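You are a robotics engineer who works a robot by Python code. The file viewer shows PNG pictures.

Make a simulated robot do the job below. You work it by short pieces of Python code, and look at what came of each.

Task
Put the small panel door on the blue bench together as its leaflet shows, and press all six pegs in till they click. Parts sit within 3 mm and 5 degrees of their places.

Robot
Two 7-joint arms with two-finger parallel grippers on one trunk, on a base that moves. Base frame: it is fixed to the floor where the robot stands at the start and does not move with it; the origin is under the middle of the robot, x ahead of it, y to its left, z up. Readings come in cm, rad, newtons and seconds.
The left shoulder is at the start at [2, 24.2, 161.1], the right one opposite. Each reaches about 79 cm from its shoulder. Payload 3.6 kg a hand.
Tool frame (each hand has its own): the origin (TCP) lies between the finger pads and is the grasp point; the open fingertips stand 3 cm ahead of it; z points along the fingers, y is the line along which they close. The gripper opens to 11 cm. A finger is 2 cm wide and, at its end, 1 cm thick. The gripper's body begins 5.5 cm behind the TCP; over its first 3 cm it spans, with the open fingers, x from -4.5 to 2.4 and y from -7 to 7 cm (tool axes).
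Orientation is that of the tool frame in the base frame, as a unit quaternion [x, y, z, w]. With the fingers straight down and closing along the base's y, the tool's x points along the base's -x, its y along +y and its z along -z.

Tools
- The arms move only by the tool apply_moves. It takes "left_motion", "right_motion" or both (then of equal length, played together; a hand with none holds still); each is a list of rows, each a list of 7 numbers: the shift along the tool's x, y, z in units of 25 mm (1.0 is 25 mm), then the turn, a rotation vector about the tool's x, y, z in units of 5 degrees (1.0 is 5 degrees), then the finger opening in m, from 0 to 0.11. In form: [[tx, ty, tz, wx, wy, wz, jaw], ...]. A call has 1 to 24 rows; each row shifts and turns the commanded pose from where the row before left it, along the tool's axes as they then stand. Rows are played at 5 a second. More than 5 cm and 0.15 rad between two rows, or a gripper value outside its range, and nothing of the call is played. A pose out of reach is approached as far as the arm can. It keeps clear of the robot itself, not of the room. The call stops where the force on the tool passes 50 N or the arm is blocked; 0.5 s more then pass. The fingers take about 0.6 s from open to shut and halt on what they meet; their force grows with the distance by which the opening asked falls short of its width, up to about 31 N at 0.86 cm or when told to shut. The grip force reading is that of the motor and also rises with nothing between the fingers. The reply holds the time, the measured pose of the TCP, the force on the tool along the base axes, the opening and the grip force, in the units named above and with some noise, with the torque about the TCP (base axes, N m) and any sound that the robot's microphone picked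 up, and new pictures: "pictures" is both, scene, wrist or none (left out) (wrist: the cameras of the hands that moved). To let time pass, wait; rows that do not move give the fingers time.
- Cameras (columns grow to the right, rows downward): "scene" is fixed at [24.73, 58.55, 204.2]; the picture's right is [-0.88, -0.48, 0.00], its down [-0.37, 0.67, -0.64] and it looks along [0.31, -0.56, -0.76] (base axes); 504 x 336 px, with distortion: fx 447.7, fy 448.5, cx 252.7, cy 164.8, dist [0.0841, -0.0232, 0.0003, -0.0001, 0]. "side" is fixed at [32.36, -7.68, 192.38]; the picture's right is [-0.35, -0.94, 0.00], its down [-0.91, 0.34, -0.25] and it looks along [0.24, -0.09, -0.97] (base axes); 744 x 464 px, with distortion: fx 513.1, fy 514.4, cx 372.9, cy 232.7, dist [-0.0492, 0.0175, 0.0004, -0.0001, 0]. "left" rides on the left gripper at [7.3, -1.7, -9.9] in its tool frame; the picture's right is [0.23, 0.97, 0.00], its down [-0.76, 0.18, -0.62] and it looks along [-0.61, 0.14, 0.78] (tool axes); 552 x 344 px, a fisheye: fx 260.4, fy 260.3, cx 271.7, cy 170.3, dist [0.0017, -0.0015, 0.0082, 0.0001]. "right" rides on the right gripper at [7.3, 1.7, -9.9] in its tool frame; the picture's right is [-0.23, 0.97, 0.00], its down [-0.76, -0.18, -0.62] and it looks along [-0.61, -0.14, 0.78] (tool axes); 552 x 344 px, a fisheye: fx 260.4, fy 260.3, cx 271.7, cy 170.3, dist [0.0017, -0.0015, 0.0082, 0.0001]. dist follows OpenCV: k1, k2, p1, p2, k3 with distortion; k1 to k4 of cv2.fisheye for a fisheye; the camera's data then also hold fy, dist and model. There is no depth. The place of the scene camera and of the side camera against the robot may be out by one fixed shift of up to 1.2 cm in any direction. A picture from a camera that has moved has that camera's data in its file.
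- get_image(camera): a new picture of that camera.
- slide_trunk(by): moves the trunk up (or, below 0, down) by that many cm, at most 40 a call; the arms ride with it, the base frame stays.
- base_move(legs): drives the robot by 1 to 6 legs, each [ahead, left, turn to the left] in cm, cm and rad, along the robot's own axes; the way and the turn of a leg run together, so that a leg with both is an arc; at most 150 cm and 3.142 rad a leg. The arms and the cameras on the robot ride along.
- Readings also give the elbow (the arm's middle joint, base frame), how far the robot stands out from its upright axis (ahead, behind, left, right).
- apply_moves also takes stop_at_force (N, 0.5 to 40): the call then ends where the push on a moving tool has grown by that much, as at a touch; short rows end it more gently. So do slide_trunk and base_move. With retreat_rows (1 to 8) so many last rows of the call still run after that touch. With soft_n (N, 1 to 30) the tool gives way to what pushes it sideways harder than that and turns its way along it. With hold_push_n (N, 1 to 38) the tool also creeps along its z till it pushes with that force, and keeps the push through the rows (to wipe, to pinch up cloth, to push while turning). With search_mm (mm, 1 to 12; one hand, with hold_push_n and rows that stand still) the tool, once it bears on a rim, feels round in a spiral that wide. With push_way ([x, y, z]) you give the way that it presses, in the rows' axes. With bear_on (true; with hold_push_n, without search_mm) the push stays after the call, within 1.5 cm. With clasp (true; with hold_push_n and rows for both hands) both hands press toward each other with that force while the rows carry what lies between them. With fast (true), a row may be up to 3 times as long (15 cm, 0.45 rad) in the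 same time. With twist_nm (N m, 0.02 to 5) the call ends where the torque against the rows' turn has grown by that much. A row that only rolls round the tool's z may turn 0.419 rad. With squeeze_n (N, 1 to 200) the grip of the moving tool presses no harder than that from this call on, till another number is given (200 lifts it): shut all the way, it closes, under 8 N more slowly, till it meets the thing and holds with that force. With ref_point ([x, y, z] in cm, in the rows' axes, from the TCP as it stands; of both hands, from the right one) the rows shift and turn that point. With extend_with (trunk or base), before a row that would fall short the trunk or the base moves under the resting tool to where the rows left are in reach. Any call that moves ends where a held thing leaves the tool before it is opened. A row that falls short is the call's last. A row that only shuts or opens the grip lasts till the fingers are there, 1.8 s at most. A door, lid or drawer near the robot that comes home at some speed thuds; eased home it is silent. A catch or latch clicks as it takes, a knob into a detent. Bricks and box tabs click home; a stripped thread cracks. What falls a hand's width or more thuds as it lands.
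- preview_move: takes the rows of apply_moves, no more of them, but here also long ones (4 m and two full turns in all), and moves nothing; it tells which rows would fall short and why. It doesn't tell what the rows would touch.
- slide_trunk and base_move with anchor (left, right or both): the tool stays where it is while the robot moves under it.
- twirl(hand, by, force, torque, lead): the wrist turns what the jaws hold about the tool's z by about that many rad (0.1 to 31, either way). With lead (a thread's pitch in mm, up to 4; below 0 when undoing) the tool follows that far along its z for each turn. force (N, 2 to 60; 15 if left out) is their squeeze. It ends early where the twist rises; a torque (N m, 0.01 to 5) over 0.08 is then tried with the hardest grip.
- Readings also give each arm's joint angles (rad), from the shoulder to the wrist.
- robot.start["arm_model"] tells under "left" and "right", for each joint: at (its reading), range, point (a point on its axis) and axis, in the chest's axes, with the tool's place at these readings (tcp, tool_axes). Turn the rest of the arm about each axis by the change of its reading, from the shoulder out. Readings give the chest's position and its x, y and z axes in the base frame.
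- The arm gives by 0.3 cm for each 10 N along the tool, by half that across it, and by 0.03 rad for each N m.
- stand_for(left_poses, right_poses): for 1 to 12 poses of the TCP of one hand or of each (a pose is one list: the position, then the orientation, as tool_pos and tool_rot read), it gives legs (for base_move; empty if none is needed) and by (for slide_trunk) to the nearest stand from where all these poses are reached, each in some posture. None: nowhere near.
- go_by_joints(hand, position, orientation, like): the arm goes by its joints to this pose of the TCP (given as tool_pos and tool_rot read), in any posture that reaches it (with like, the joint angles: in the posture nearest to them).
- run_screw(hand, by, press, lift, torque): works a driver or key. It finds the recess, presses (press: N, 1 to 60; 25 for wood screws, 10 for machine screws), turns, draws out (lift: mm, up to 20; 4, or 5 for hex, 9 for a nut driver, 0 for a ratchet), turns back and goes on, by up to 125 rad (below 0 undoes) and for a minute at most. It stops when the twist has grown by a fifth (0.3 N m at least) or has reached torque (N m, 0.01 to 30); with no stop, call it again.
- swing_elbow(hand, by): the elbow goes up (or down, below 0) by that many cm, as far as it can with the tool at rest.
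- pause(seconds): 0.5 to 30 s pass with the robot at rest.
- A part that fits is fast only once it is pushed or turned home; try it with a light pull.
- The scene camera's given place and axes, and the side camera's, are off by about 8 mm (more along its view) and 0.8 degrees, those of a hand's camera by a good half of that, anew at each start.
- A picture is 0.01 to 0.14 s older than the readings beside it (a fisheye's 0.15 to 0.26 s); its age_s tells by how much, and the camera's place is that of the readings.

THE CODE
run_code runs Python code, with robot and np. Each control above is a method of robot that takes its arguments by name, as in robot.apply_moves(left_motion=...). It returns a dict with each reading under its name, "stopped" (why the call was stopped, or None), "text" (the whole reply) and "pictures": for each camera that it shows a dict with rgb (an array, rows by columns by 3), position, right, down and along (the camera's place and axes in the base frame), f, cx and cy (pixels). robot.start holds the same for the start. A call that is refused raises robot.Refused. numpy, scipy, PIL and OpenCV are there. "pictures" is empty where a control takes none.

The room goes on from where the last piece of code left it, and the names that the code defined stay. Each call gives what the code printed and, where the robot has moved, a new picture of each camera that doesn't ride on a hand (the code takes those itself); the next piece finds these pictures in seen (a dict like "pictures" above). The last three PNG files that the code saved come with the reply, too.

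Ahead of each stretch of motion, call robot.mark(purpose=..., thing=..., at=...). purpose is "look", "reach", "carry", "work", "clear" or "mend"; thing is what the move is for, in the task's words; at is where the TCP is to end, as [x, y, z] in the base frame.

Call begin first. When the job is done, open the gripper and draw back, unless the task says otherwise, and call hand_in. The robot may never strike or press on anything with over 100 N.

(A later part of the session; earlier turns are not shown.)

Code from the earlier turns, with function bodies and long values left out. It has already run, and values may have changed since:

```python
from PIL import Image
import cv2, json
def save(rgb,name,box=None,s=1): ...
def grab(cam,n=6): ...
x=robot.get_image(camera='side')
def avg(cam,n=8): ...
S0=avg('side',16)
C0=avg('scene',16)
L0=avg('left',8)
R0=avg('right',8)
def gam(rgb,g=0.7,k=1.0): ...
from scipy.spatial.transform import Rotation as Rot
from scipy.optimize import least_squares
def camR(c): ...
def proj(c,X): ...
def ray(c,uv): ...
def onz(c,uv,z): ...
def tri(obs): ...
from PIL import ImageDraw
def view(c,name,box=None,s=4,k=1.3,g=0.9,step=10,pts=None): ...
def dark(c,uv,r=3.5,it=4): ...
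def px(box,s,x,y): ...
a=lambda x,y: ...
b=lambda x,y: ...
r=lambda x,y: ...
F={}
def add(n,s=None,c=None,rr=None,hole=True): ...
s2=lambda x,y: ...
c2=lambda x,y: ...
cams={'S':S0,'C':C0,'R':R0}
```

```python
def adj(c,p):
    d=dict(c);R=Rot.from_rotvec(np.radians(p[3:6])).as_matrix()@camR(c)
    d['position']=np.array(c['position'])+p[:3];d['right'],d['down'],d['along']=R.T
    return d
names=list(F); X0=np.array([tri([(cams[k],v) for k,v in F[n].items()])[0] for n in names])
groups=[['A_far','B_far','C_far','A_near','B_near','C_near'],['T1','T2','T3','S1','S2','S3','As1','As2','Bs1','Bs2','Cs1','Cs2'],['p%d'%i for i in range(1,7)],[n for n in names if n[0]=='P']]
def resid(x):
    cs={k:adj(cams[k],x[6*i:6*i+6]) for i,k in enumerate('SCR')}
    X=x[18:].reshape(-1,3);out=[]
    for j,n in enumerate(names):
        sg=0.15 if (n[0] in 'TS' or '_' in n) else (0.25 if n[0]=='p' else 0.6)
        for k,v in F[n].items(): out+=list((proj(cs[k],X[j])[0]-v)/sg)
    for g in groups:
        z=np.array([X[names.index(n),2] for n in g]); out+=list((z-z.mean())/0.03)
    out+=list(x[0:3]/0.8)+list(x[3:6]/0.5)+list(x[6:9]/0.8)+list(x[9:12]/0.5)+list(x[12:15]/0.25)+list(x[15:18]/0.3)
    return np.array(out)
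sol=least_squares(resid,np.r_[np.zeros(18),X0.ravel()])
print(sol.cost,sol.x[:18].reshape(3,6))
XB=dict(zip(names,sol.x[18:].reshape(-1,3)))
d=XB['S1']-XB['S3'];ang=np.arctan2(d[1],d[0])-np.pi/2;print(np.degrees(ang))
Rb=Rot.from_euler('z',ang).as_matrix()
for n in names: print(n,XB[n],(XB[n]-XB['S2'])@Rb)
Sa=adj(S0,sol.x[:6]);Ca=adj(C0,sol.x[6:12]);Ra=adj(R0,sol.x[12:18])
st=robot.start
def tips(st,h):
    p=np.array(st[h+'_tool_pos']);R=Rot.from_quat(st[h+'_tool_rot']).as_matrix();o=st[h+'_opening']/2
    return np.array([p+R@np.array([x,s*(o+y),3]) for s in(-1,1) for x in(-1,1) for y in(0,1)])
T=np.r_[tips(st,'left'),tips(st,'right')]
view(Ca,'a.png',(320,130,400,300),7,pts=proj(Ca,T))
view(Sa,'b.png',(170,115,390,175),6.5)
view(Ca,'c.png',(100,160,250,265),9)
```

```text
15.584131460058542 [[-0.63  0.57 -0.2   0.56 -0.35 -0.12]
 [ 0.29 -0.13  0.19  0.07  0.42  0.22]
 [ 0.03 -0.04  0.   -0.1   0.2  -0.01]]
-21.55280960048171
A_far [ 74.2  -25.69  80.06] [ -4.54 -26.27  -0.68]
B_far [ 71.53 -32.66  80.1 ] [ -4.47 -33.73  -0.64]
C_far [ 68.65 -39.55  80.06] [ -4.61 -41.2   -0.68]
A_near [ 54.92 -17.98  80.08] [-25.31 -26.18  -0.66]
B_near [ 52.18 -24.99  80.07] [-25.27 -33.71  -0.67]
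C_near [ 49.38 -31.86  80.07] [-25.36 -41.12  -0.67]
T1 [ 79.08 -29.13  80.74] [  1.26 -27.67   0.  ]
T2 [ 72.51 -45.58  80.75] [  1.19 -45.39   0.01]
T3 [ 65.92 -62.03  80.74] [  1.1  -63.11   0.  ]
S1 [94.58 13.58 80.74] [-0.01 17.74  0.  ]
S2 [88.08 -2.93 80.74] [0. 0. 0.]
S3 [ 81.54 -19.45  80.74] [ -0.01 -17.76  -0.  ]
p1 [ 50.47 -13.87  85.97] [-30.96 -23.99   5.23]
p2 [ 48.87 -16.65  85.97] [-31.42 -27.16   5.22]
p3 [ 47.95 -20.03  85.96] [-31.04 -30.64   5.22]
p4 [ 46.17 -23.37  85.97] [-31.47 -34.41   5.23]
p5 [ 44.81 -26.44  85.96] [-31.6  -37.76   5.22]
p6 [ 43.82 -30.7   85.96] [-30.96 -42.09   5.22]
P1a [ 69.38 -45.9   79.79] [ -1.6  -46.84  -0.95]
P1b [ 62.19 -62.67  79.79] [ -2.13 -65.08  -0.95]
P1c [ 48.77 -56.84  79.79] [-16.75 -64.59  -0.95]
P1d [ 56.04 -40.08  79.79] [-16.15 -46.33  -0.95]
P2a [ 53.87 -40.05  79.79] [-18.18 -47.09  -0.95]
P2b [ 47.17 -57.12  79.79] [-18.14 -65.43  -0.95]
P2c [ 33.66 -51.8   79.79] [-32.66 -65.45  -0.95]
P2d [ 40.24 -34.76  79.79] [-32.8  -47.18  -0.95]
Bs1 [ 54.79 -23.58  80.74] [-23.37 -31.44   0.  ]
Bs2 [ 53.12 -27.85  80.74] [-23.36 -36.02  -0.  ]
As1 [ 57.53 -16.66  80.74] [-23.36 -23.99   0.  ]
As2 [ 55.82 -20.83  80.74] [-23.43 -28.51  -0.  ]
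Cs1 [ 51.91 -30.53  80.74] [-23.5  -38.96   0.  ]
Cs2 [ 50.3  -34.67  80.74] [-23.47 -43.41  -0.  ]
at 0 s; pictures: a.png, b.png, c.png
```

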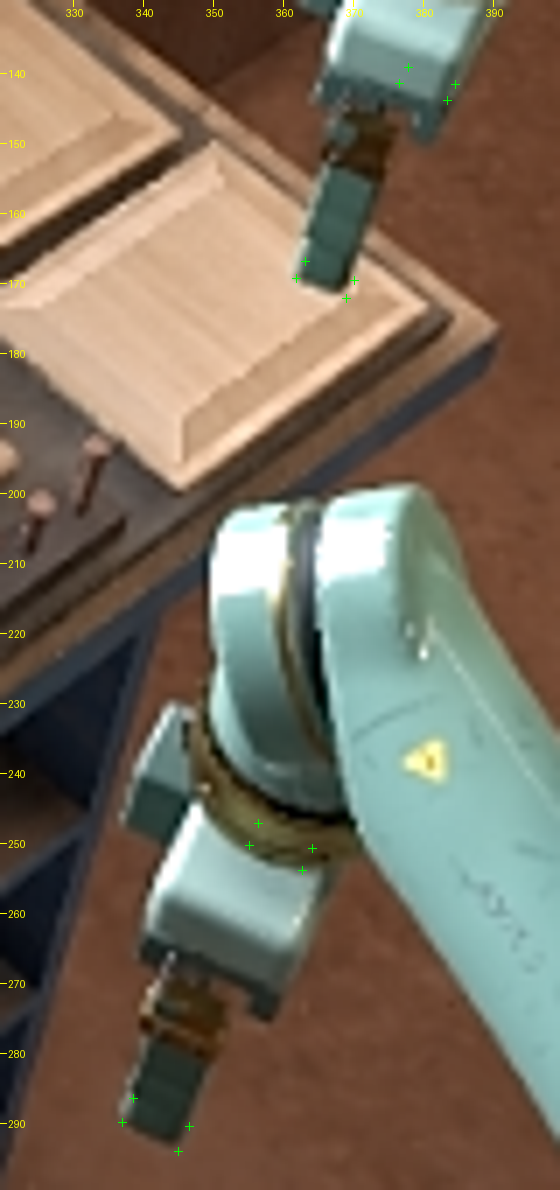

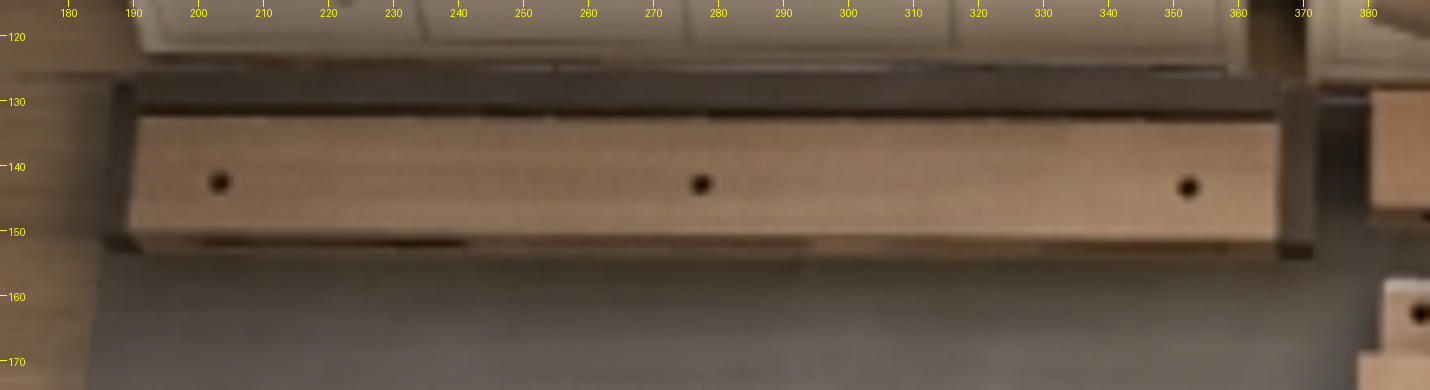

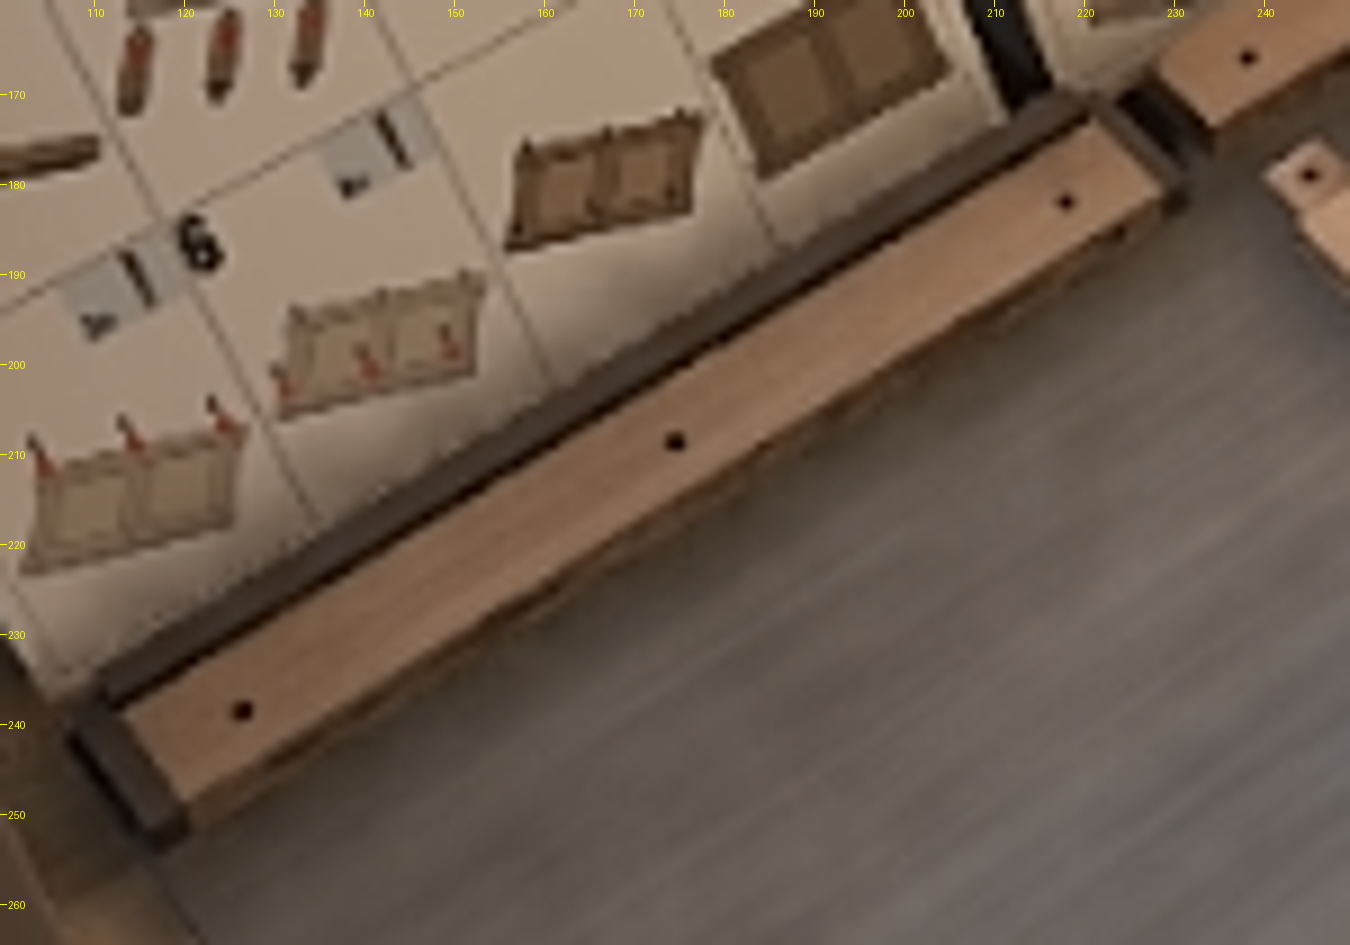

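```python
O=XB['S2'].copy();O[2]=0
def toB(X): return (np.array(X,float)-O)@Rb
def toW(U): return np.array(U,float)@Rb.T+O
def ortho(c,z,ur,vr,ppc=12,name='a.png',k=1.3,g=0.9,grid=5,pts=None):
    us=np.arange(ur[1],ur[0],-1/ppc);vs=np.arange(vr[1],vr[0],-1/ppc)
    V,U=np.meshgrid(vs,us);Pw=toW(np.c_[U.ravel(),V.ravel(),np.full(U.size,z)])
    m=proj(c,Pw).reshape(*U.shape,2).astype(np.float32)
    im=cv2.remap(gam(c['rgb'].astype(float),g,k).astype(np.float32),m[...,0],m[...,1],cv2.INTER_CUBIC)
    im=Image.fromarray(np.clip(im,0,255).astype(np.uint8));d=ImageDraw.Draw(im)
    for u in np.arange(np.ceil(ur[0]/grid)*grid,ur[1],grid):
        y=(ur[1]-u)*ppc;d.text((2,y-5),'%g'%u,fill=(255,255,0))
        for v in np.arange(np.ceil(vr[0]/grid)*grid,vr[1],grid):
            x=(vr[1]-v)*ppc;d.ellipse([x-1,y-1,x+1,y+1],fill=(0,255,255))
    for v in np.arange(np.ceil(vr[0]/grid)*grid,vr[1],grid):
        d.text(((vr[1]-v)*ppc-8,2),'%g'%v,fill=(255,255,0))
    if pts is not None:
        for p in pts:
            x=(vr[1]-p[1])*ppc;y=(ur[1]-p[0])*ppc;d.line([x-5,y,x+5,y],fill=(0,255,0));d.line([x,y-5,x,y+5],fill=(0,255,0))
    if name: im.save(name)
    return im
ortho(Sa,80.74,(-42,12),(-75,30),14,'a.png')
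view(Sa,'b.png',None,2,step=20)
view(Ca,'c.png',None,3,step=20)
for n,s,c in [('leaf1 TL',(158.3,0.5),c2(37,461)),('leaf1 TR',(360,1.2),c2(527,232)),('leaf1 BL',(191.8,122.5),c2(226,792)),('leaf1 BR',(361,124.7),c2(648,528)),('leaf2 TL',(371,3.5),c2(553,218)),('leaf2 TR',(576,7),c2(930,40)),('leaf2 BL',(371,127),c2(668,517)),
  ('fenceL',px((170,115),6.5,115,78),px((100,160),9,68,732)),('fenceLn',px((170,115),6.5,104,237),px((100,160),9,152,835)),('fenceRn',px((170,115),6.5,1314,243),px((100,160),9,1187,185))]:
    X,res=tri([(Sa,np.array(s)),(Ca,np.array(c))]);print(n,toB(X),res)
for n,c,rr in [('mat corner',b(1152,487),r(75,97)),('bench corner',b(1200,502),r(25,52)),('rack',b(826,692),r(719,195))]:
    X,res=tri([(Ca,c),(Ra,rr)]);print(n,toB(X),res)
for n,s,c,rr in [('field',a(775,481),b(630,402),r(513,630)),('field2',a(795,666),b(719,478),r(508,470)),('field3',None,b(880,596),r(533,239)),('field4',None,b(1055,466),r(160,209))]:
    X,res=tri([(Ca,c),(Ra,rr)]+([(Sa,s)] if s is not None else []));print(n,toB(X),res)
print('robot',toB([0,0,0]),'post foot',toB(onz(Sa,[(226,335),(226,362)],0)),'door',toB(onz(Sa,[(578,170),(740,175)],0)))
print('socket',toB(tri([(Sa,np.array([160,341])),(Ra,np.array([1288,205])/2.5))])[0]))
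```

```text
Traceback (most recent call last):
  File "code6", line 33
    print('socket',toB(tri([(Sa,np.array([160,341])),(Ra,np.array([1288,205])/2.5))])[0]))
                                                                                  ^
SyntaxError: closing parenthesis ')' does not match opening parenthesis '['
at 0 s; pictures: none, as the robot has not moved
```

```python
O=XB['S2'].copy();O[2]=0
def toB(X): return (np.array(X,float)-O)@Rb
def toW(U): return np.array(U,float)@Rb.T+O
def ortho(c,z,ur,vr,ppc=12,name='a.png',k=1.3,g=0.9,grid=5,pts=None):
    us=np.arange(ur[1],ur[0],-1/ppc);vs=np.arange(vr[1],vr[0],-1/ppc)
    V,U=np.meshgrid(vs,us);Pw=toW(np.c_[U.ravel(),V.ravel(),np.full(U.size,z)])
    m=proj(c,Pw).reshape(*U.shape,2).astype(np.float32)
    im=cv2.remap(gam(c['rgb'].astype(float),g,k).astype(np.float32),m[...,0],m[...,1],cv2.INTER_CUBIC)
    im=Image.fromarray(np.clip(im,0,255).astype(np.uint8));d=ImageDraw.Draw(im)
    for u in np.arange(np.ceil(ur[0]/grid)*grid,ur[1],grid):
        y=(ur[1]-u)*ppc;d.text((2,y-5),'%g'%u,fill=(255,255,0))
        for v in np.arange(np.ceil(vr[0]/grid)*grid,vr[1],grid):
            x=(vr[1]-v)*ppc;d.ellipse([x-1,y-1,x+1,y+1],fill=(0,255,255))
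    for v in np.arange(np.ceil(vr[0]/grid)*grid,vr[1],grid):
        d.text(((vr[1]-v)*ppc-8,2),'%g'%v,fill=(255,255,0))
    if pts is not None:
        for p in pts:
            x=(vr[1]-p[1])*ppc;y=(ur[1]-p[0])*ppc;d.line([x-5,y,x+5,y],fill=(0,255,0));d.line([x,y-5,x,y+5],fill=(0,255,0))
    if name: im.save(name)
    return im
ortho(Sa,80.74,(-42,12),(-75,30),14,'a.png')
view(Sa,'b.png',None,2,step=20)
view(Ca,'c.png',None,3,step=20)
for n,s,c in [('leaf1 TL',(158.3,0.5),c2(37,461)),('leaf1 TR',(360,1.2),c2(527,232)),('leaf1 BL',(191.8,122.5),c2(226,792)),('leaf1 BR',(361,124.7),c2(648,528)),('leaf2 TL',(371,3.5),c2(553,218)),('leaf2 TR',(576,7),c2(930,40)),('leaf2 BL',(371,127),c2(668,517)),
  ('fenceL',px((170,115),6.5,115,78),px((100,160),9,68,732)),('fenceLn',px((170,115),6.5,104,237),px((100,160),9,152,835)),('fenceRn',px((170,115),6.5,1314,243),px((100,160),9,1187,185))]:
    X,res=tri([(Sa,np.array(s)),(Ca,np.array(c))]);print(n,toB(X),res)
for n,c,rr in [('mat corner',b(1152,487),r(75,97)),('bench corner',b(1200,502),r(25,52)),('rack',b(826,692),r(719,195))]:
    X,res=tri([(Ca,c),(Ra,rr)]);print(n,toB(X),res)
for n,s,c,rr in [('field',a(775,481),b(630,402),r(513,630)),('field2',a(795,666),b(719,478),r(508,470)),('field3',None,b(880,596),r(533,239)),('field4',None,b(1055,466),r(160,209))]:
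    X,res=tri([(Ca,c),(Ra,rr)]+([(Sa,s)] if s is not None else []));print(n,toB(X),res)
print('robot',toB([0,0,0]),'post foot',toB(onz(Sa,[(226,335),(226,362)],0)),'door',toB(onz(Sa,[(578,170),(740,175)],0)))
print('socket',toB(tri([(Sa,np.array([160,341])),(Ra,np.array([1288,205])/2.5)])[0]))
```

```text
leaf1 TL [ 21.61  21.95 104.01] [array([-0.6, -1.6]), array([0.8, 0.8])]
leaf1 TR [ 21.34 -19.91 103.46] [array([-0. , -0.2]), array([0.1, 0.1])]
leaf1 BL [ 6.48 22.19 77.93] [array([0.3, 0.6]), array([-0.4, -0.3])]
leaf1 BR [  6.   -19.52  79.04] [array([-0.4, -1.2]), array([0.7, 0.5])]
leaf2 TL [ 20.41 -22.14 104.22] [array([-0.3, -1.2]), array([0.5, 0.5])]
leaf2 TR [ 21.   -64.51 102.66] [array([0.1, 0.5]), array([-0.2, -0.2])]
leaf2 BL [  5.82 -21.84  78.76] [array([-0.8, -2.2]), array([1.3, 0.9])]
fenceL [ 4.63 22.65 79.05] [array([0.6, 1.4]), array([-0.9, -0.7])]
fenceLn [-1.66 22.3  79.62] [array([-0. , -0.1]), array([0., 0.])]
fenceRn [ -1.7  -22.33  79.75] [array([0., 0.]), array([-0., -0.])]
mat corner [-33.65 -66.27  79.6 ] [array([0.1, 0.1]), array([0.1, 0.2])]
bench corner [-34.69 -69.61  76.82] [array([-0.1, -0.1]), array([-0.1, -0.2])]
rack [-32.37 -43.75  80.37] [array([-0., -0.]), array([ 0. , -0.1])]
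field [-13.43 -49.16  80.44] [array([0.3, 0. ]), array([-0.5, -0. ]), array([-0.7, -0.3])]
field2 [-20.03 -49.83  79.43] [array([1.5, 1.1]), array([-0. ,  0.9]), array([-0.7, -2. ])]
field3 [-30.23 -49.62  80.92] [array([-0.1, -0.1]), array([ 0. , -0.4])]
field4 [-30.02 -62.73  80.61] [array([-0., -0.]), array([ 0. , -0.1])]
robot [-82.99 -29.63   0.  ] post foot [[-40.27  32.26   0.  ]
 [-50.    31.47   0.  ]] door [[  26.39 -103.7     0.  ]
 [  25.28 -169.92    0.  ]]
socket [-45.42  30.43  62.49]
at 0 s; pictures: a.png, b.png, c.png
```

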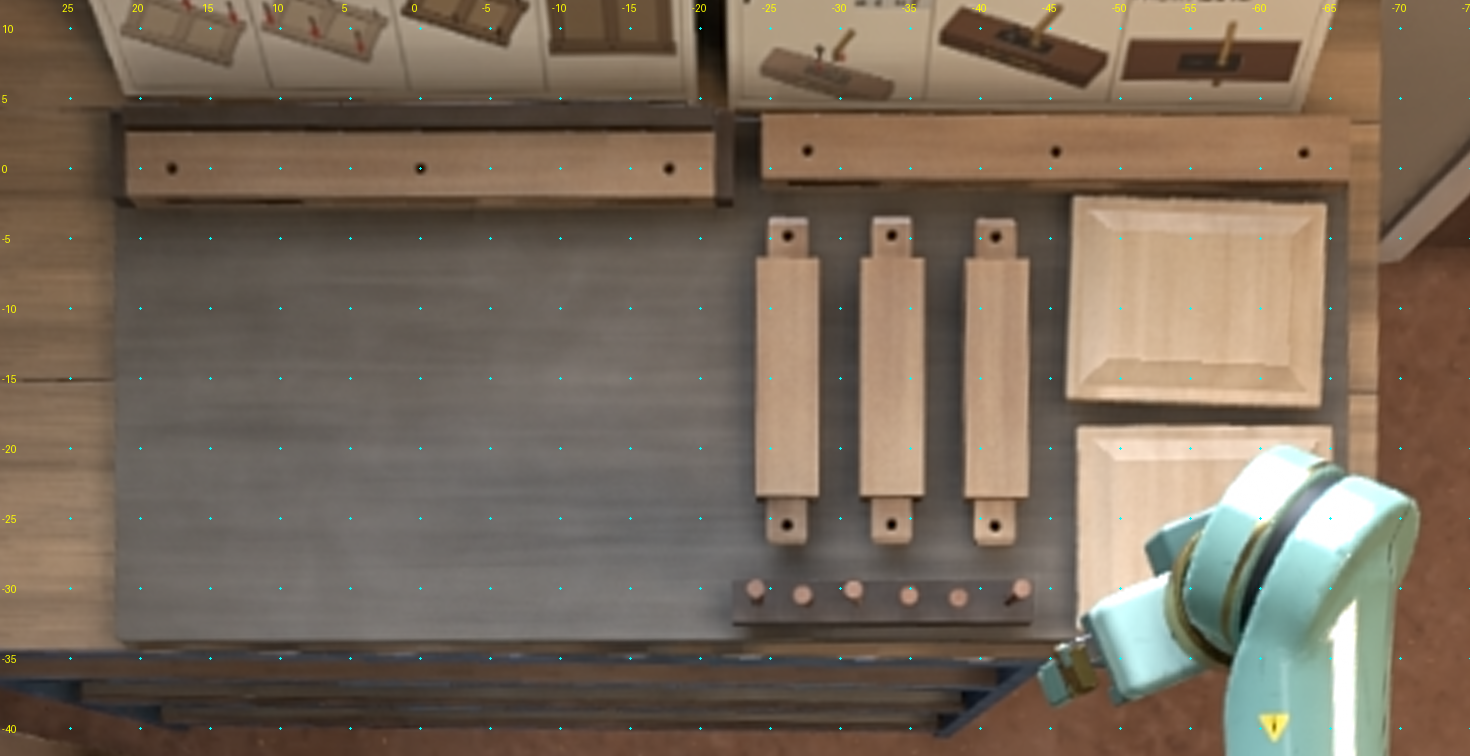

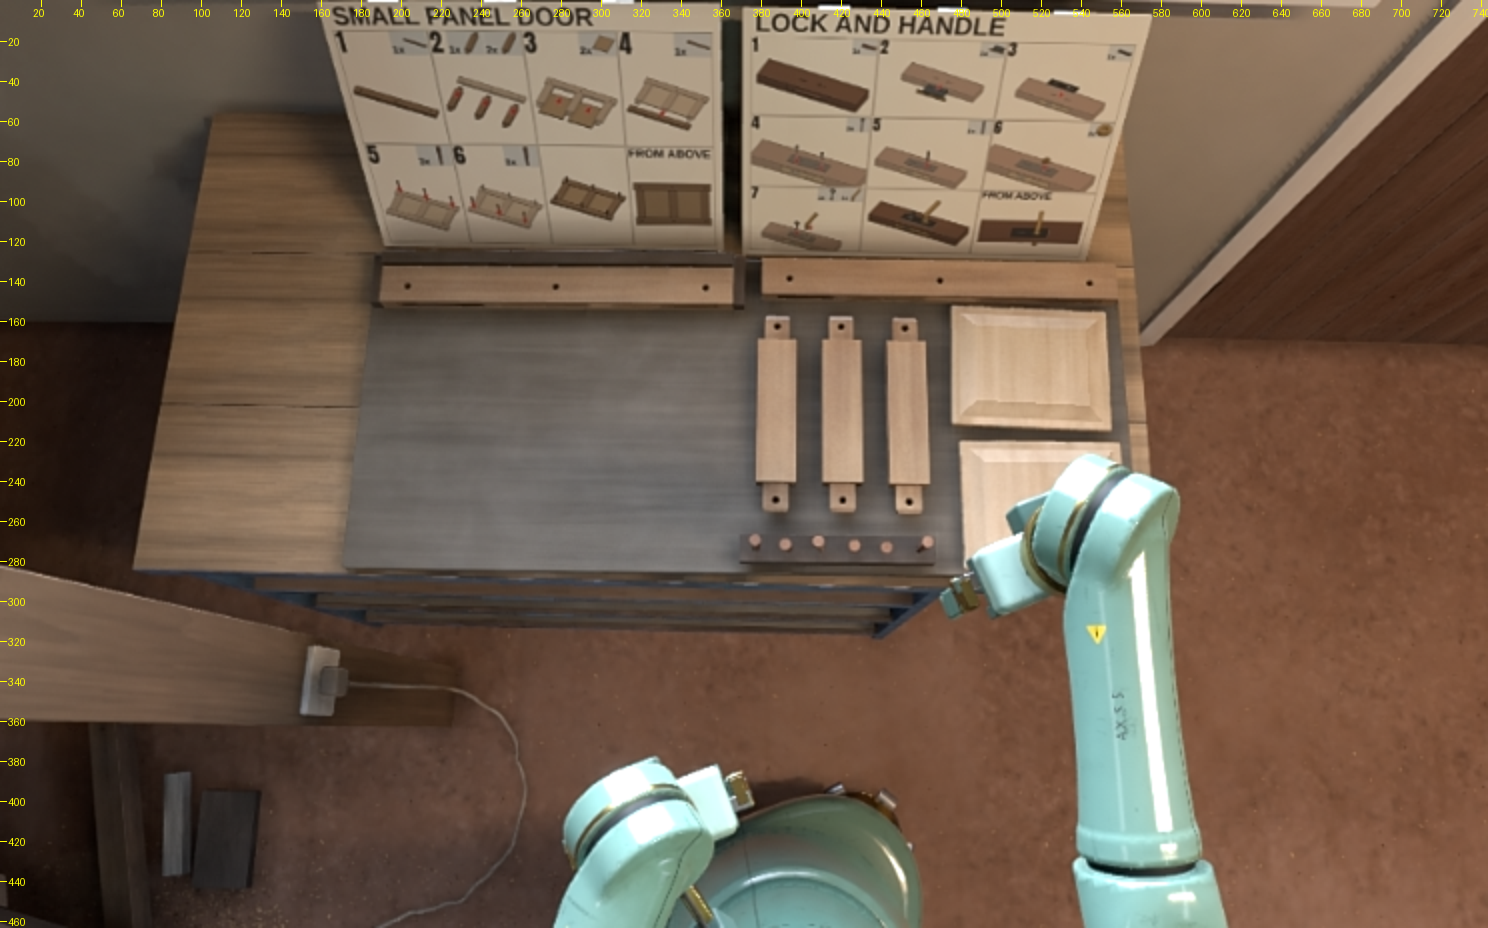

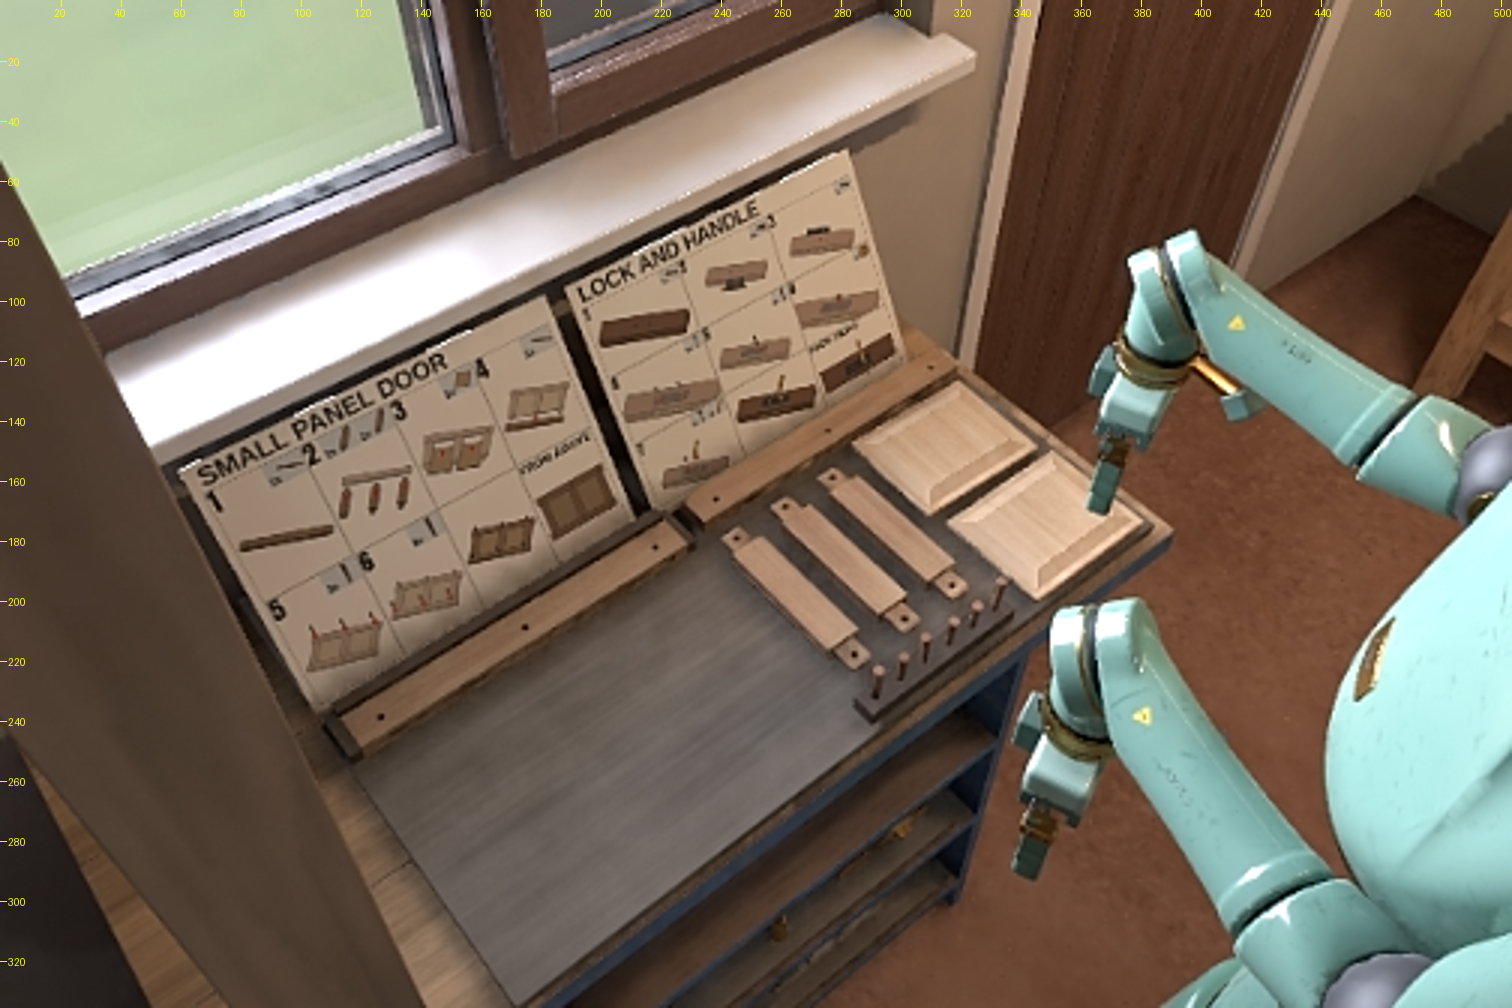

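```python
R_DOWN=np.array([[-1,0,0],[0,1,0],[0,0,-1.]])
def Rz(d): return Rot.from_euler('z',d,degrees=True).as_matrix()
def Ry(d): return Rot.from_euler('y',d,degrees=True).as_matrix()
def Rx(d): return Rot.from_euler('x',d,degrees=True).as_matrix()
def D(yaw=0,pitch=0):  # bench frame; pitch>0: fingers lean to point ahead (about closing axis)
    return Rz(yaw)@Ry(-pitch)@R_DOWN
def poseW(p,R): return list(toW(p))+list(Rot.from_matrix(Rb@R).as_quat())
def sf(l=None,r=None):
    kw={}
    if l: kw['left_poses']=[poseW(*x) for x in l]
    if r: kw['right_poses']=[poseW(*x) for x in r]
    o=robot.stand_for(**kw); print(o['text']); return o
o=sf(l=[([-15,-26,82],D()),([-15,-41,82],D()),([-10,17.75,82],D()),([-10,-17.75,82],D())]); print(o)
sf(l=[([0,17.75,88],D(-90)),([0,-17.75,88],D(-90)),([-31,-24,88],D(-90))])
sf(r=[([1.5,-45,82],D(90)),([-21,0,82],D(-90))])
sf(r=[([1.5,-45,82],D(90))])
sf(l=[([0,0,86],D(-90))])
sf(l=[([-20,0,86],D(0))])
sf(l=[([-30,0,86],D(0))])
```

```text
legs: [[15.0, -7.5, 0.0], [0.0, 0.0, -0.524]]
by: -60.0
{'stopped': None, 'text': 'legs: [[15.0, -7.5, 0.0], [0.0, 0.0, -0.524]]\nby: -60.0', 'legs': [[15.0, -7.5, 0.0], [0.0, 0.0, -0.524]], 'by': -60.0, 'pictures': {}}
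legs: [[22.5, 7.5, 0.0], [0.0, 0.0, -1.047]]
by: -50.0
legs: [[22.5, 0.0, 0.0]]
by: -50.0
legs: [[15.0, -7.5, 0.0]]
by: -60.0
legs: [[15.0, -7.5, 0.0], [0.0, 0.0, -0.524]]
by: -70.0
legs: [[15.0, -7.5, 0.0]]
by: -50.0
legs: [[7.5, 0.0, 0.0]]
by: -50.0
at 0 s; pictures: scene, side
```

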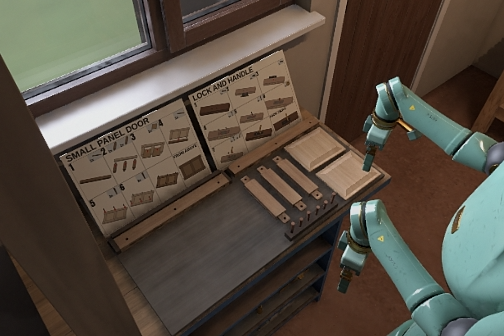

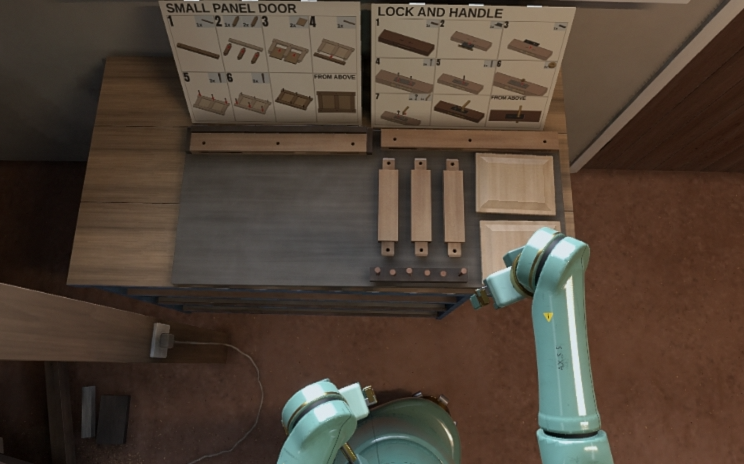

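```python
AM={h:{k:np.array(v) for k,v in robot.start['arm_model'][h].items()} for h in('left','right')}
def rod(a,t):
    K=np.array([[0,-a[2],a[1]],[a[2],0,-a[0]],[-a[1],a[0],0]]);return np.eye(3)+np.sin(t)*K+(1-np.cos(t))*K@K
for h in AM: AM[h]['axis']=AM[h]['axis']/np.linalg.norm(AM[h]['axis'],axis=1)[:,None]
def fk(h,q):
    m=AM[h];R=np.eye(3);t=np.zeros(3);P=[];A=[]
    for i in range(7):
        p=R@m['point'][i]+t;P.append(p);A.append(R@m['axis'][i])
        R=R@rod(m['axis'][i],q[i]-m['at'][i]);t=p-R@m['point'][i]
    return R@m['tcp']+t,R@m['tool_axes'].T,np.array(P),np.array(A)
def ik(h,p,R,q0,it=80,marg=0.05):
    q=np.array(q0,float);lo,hi=AM[h]['range'][:,0]+marg,AM[h]['range'][:,1]-marg
    for k in range(it):
        t,Rt,P,A=fk(h,q)
        e=np.r_[(p-t)/30,Rot.from_matrix(R@Rt.T).as_rotvec()]
        if np.linalg.norm(e)<1e-3: return q,True
        J=np.r_[np.cross(A,t-P).T/30,A.T]
        dq=J.T@np.linalg.solve(J@J.T+0.003*np.eye(6),e)
        blk=((q<=lo)&(dq<0))|((q>=hi)&(dq>0))
        if blk.any():
            J[:,blk]=0;dq=J.T@np.linalg.solve(J@J.T+0.003*np.eye(6),e)
        dq*=min(1,0.4/max(1e-9,np.abs(dq).max()))
        q=np.clip(q+dq,lo,hi)
    return q,False
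for h in AM:
    t,Rt,P,A=fk(h,np.zeros(7));print(h,t,'\n',Rt,'\n',P,'\n',A)
# infer reach with trunk heights: farthest ahead point, hand down, no base move
for z in (82,60,40):
  for x in (45,50,55,60,65,70,75,80):
    o=robot.stand_for(left_poses=[[x,24,z,0,1,0,0]]);print(z,x,o['text'].replace('\n',' '))
print(robot.preview_move(left_motion=[[-12,0,9,0,0,0,0.08]])['text'])
```

```text
left [  1.99  24.18 -78.97] 
 [[-1.  0.  0.]
 [ 0.  1. -0.]
 [-0. -0. -1.]] 
 [[  1.96  17.38   0.02]
 [  1.96  24.19   0.02]
 [  1.97  24.19  -9.33]
 [  4.89  24.17 -31.18]
 [  1.98  24.17 -40.39]
 [  1.98  24.17 -59.97]
 [  1.99  24.18 -65.47]] 
 [[ 0.   -1.    0.  ]
 [ 1.   -0.    0.  ]
 [-0.    0.    1.  ]
 [-0.   -1.    0.  ]
 [-0.    0.    1.  ]
 [-0.   -0.87  0.5 ]
 [-0.    0.    1.  ]]
right [  1.99 -24.17 -78.98] 
 [[-1. -0.  0.]
 [-0.  1. -0.]
 [-0. -0. -1.]] 
 [[  1.96 -17.35   0.03]
 [  1.96 -24.16   0.03]
 [  1.96 -24.15  -9.33]
 [  4.88 -24.16 -31.17]
 [  1.97 -24.16 -40.39]
 [  1.97 -24.17 -59.98]
 [  1.98 -24.16 -65.48]] 
 [[ 0.   -1.    0.  ]
 [-1.    0.   -0.  ]
 [ 0.   -0.   -1.  ]
 [ 0.   -1.    0.  ]
 [ 0.   -0.   -1.  ]
 [ 0.   -0.87 -0.5 ]
 [ 0.   -0.   -1.  ]]
82 45 legs: [] by: -40.0
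82 50 legs: [] by: -40.0
82 55 legs: [] by: -50.0
82 60 legs: [] by: -60.0
82 65 legs: [[7.5, 0.0, 0.0]] by: -50.0
82 70 legs: [[7.5, 0.0, 0.0]] by: -60.0
82 75 legs: [[15.0, 0.0, 0.0]] by: -60.0
82 80 legs: [[22.5, 0.0, 0.0]] by: -50.0
60 45 legs: [] by: -50.0
60 50 legs: [] by: -60.0
60 55 legs: [] by: -60.0
60 60 legs: [] by: -70.0
60 65 legs: [] by: -70.0
60 70 legs: [[7.5, 0.0, 0.0]] by: -70.0
60 75 legs: [[15.0, 0.0, 0.0]] by: -70.0
60 80 legs: [[15.0, 0.0, 0.0]] by: -70.0
40 45 legs: [] by: -70.0
40 50 legs: [] by: -70.0
40 55 legs: [] by: -70.0
40 60 legs: [[7.5, 0.0, 0.0]] by: -70.0
40 65 legs: [[15.0, 0.0, 0.0]] by: -70.0
40 70 legs: [[15.0, 0.0, 0.0]] by: -70.0
40 75 legs: [[22.5, 7.5, 0.0]] by: -70.0
40 80 legs: [[22.5, 7.5, 0.0], [0.0, 0.0, -0.262]] by: -70.0
left hand would fall short: row 1 (row 1: the arm would meet the robot's body; short by 26.7 cm and 0.0 rad; the last pose is in reach with the trunk moved by -50.0 cm; with extend_with the robot looks for a place from which the rows are in reach)
at 0 s; pictures: scene, side
```

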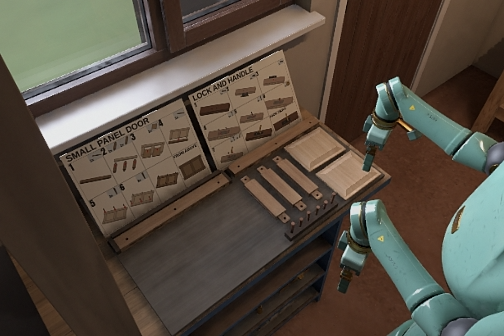

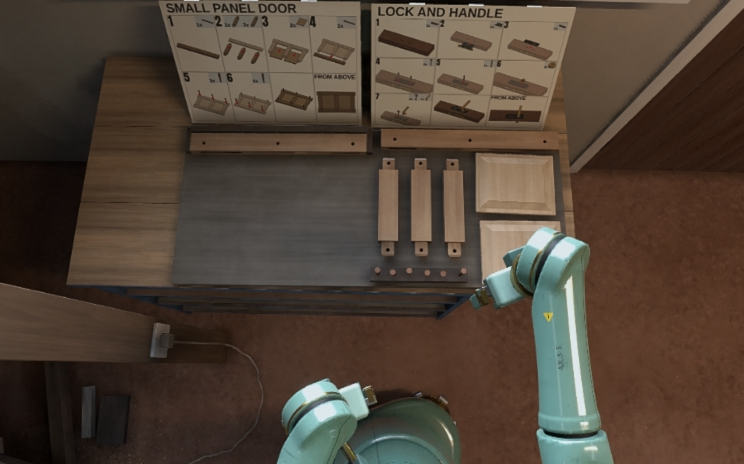

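```python
view(R0,'a.png',(262,105,380,165),12,k=1.1,g=0.7)
view(L0,'b.png',(50,105,125,195),11,k=1.1,g=0.7)
view(C0,'c.png',(235,150,325,228),14,k=1.2,g=0.7)
```

```text
at 0 s; pictures: a.png, b.png, c.png
```

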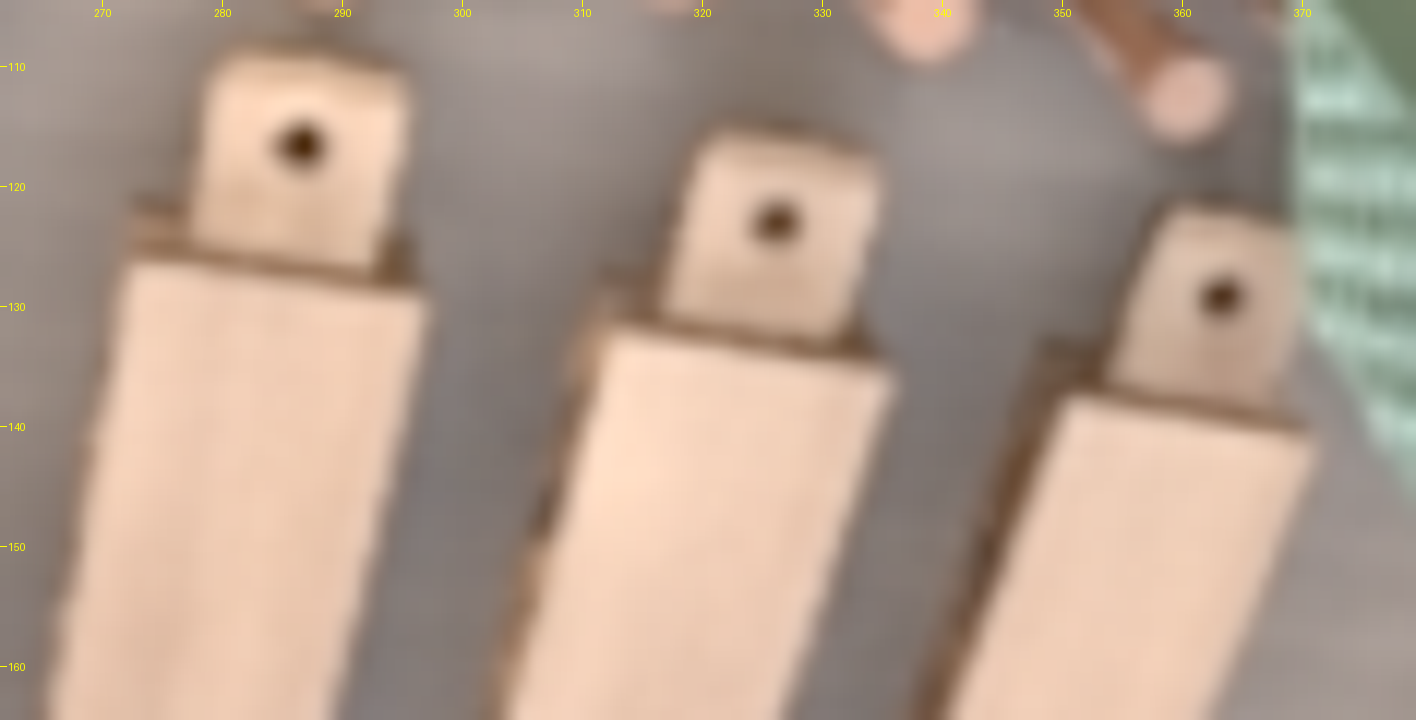

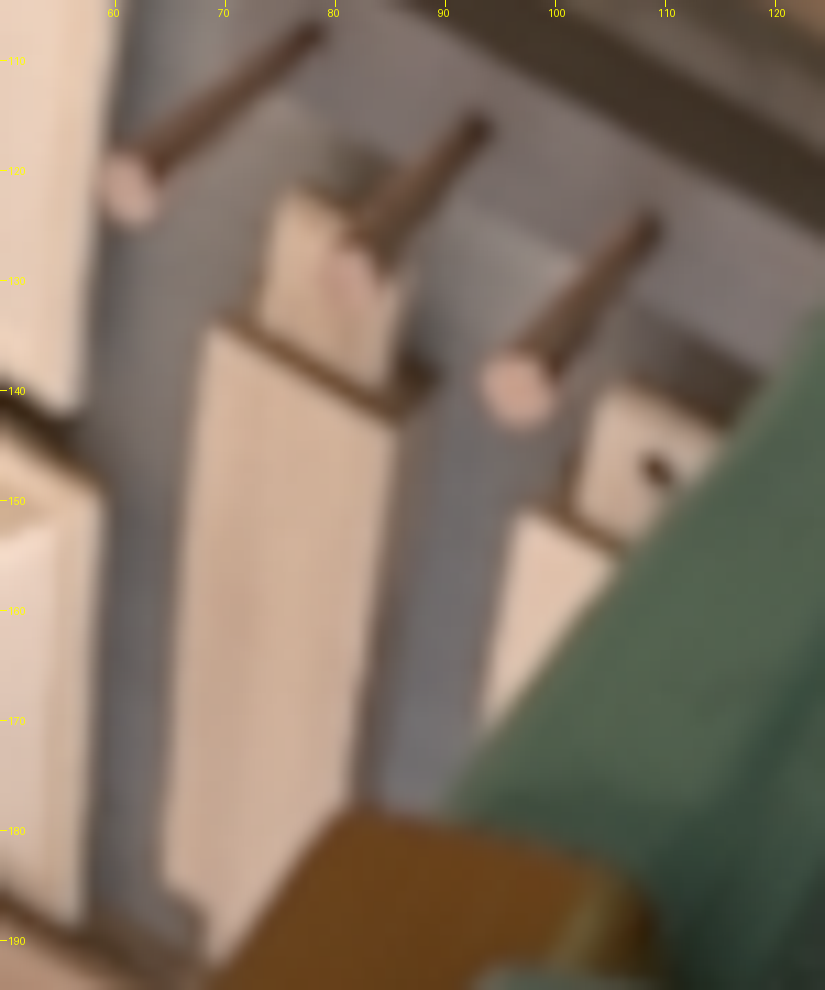

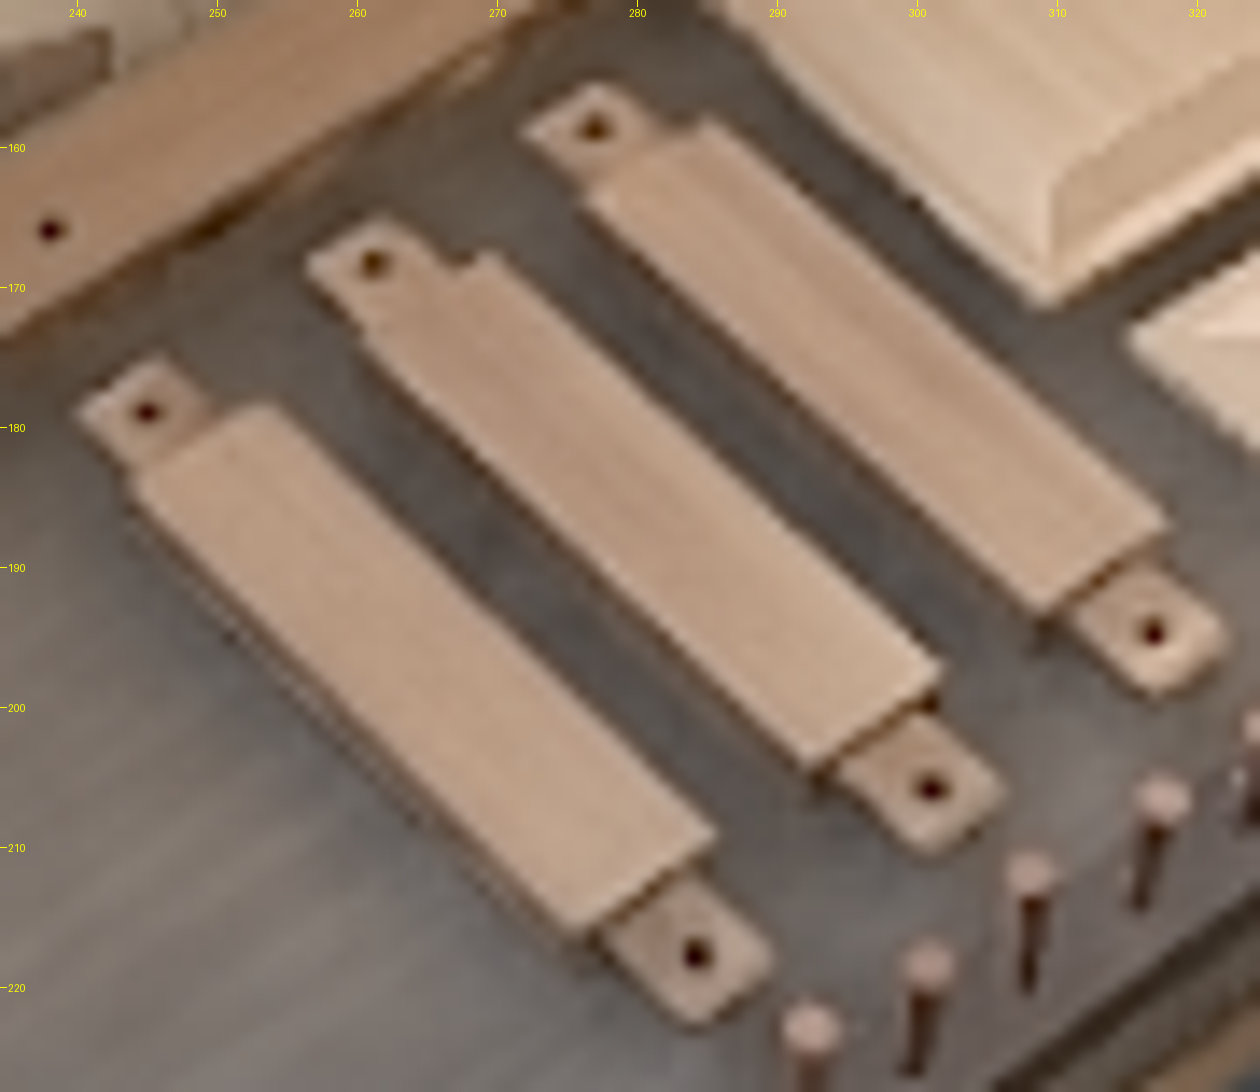

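```python
rng=np.random.default_rng(0)
def sols(h,p,R,n=25):
    out=[]
    for i in range(n):
        q0=rng.uniform(AM[h]['range'][:,0],AM[h]['range'][:,1]) if i else AM[h]['at']
        q,ok=ik(h,p,R,q0,it=60)
        if ok: out.append(q)
    return out
def chestB(stand):
    u,v,hd,z=stand; return np.array([u,v,z]),Rz(hd)
def track(h,stand,poses,q0,verbose=True,step=3):
    c,Rc=chestB(stand);q=np.array(q0)
    for p,R in poses:
        p1=Rc.T@(np.array(p,float)-c);R1=Rc.T@R
        p0,R0_,_,_=fk(h,q);rv=Rot.from_matrix(R1@R0_.T).as_rotvec()
        n=int(max(np.linalg.norm(p1-p0)/step,np.linalg.norm(rv)/0.15,1));allok=True
        for k in range(1,n+1):
            q,ok=ik(h,p0+(p1-p0)*k/n,Rot.from_rotvec(rv*k/n).as_matrix()@R0_,q);allok&=ok
        t,Rt,P,A=fk(h,q)
        if verbose: print(np.array(p),allok,ok,'q',q,'elbow',Rc@P[3]+c,'d %.0f'%np.linalg.norm(P[5]-P[1]))
    return q
stand=(-65.5,-13,65,126);c,Rc=chestB(stand)
ql=track('left',stand,[(c+Rc@np.array([28.4,2,-19]),Rc@R_DOWN)],AM['left']['at'])
qr=track('right',stand,[(c+Rc@np.array([35.5,-31.4,-14]),Rc@R_DOWN),([-33,-33,94],D()),([-15,-26,82],D()),([-10.4,17.75,82],D()),([-15,-34,82],D()),([-10.4,0,82],D()),([-15,-41,82],D()),([-10.4,-17.75,82],D())],AM['right']['at'])
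```

```text
[-55.31  13.58 107.  ] False False q [-0.09 -0.35 -0.65  2.27  0.76 -2.81  1.56] elbow [-75.49  -6.56  97.26] d 31
[-22.04   5.9  112.  ] False False q [ 0.49  0.8  -0.28  2.18  2.81  2.81  2.55] elbow [-17.47 -19.01 107.7 ] d 33
[-33 -33  94] False False q [-0.62 -0.34  1.47  2.46  2.67  2.73  1.95] elbow [-57.15 -33.9  101.13] d 26
[-15 -26  82] True True q [-0.14 -0.05  1.2   1.99  2.34  2.41  2.2 ] elbow [-43.28 -24.98  94.9 ] d 38
[-10.4   17.75  82.  ] False False q [ 1.06 -0.25  1.5   1.05  1.57  1.52  2.95] elbow [-35.81   5.27 111.17] d 55
[-15 -34  82] True True q [0.7  0.17 2.11 1.91 1.82 1.98 1.32] elbow [-27.92  -8.11 101.87] d 39
[-10.4   0.   82. ] True True q [ 1.04 -0.3   1.72  1.59  1.65  1.55  2.41] elbow [-37.43   5.01 110.09] d 46
[-15 -41  82] True True q [0.58 0.34 2.2  1.79 1.81 2.02 1.2 ] elbow [-25.28 -13.94 101.14] d 42
[-10.4  -17.75  82.  ] True True q [ 0.92 -0.08  1.88  1.84  1.76  1.74  1.83] elbow [-32.14   0.59 106.43] d 41
at 0 s; pictures: none, as the robot has not moved
```

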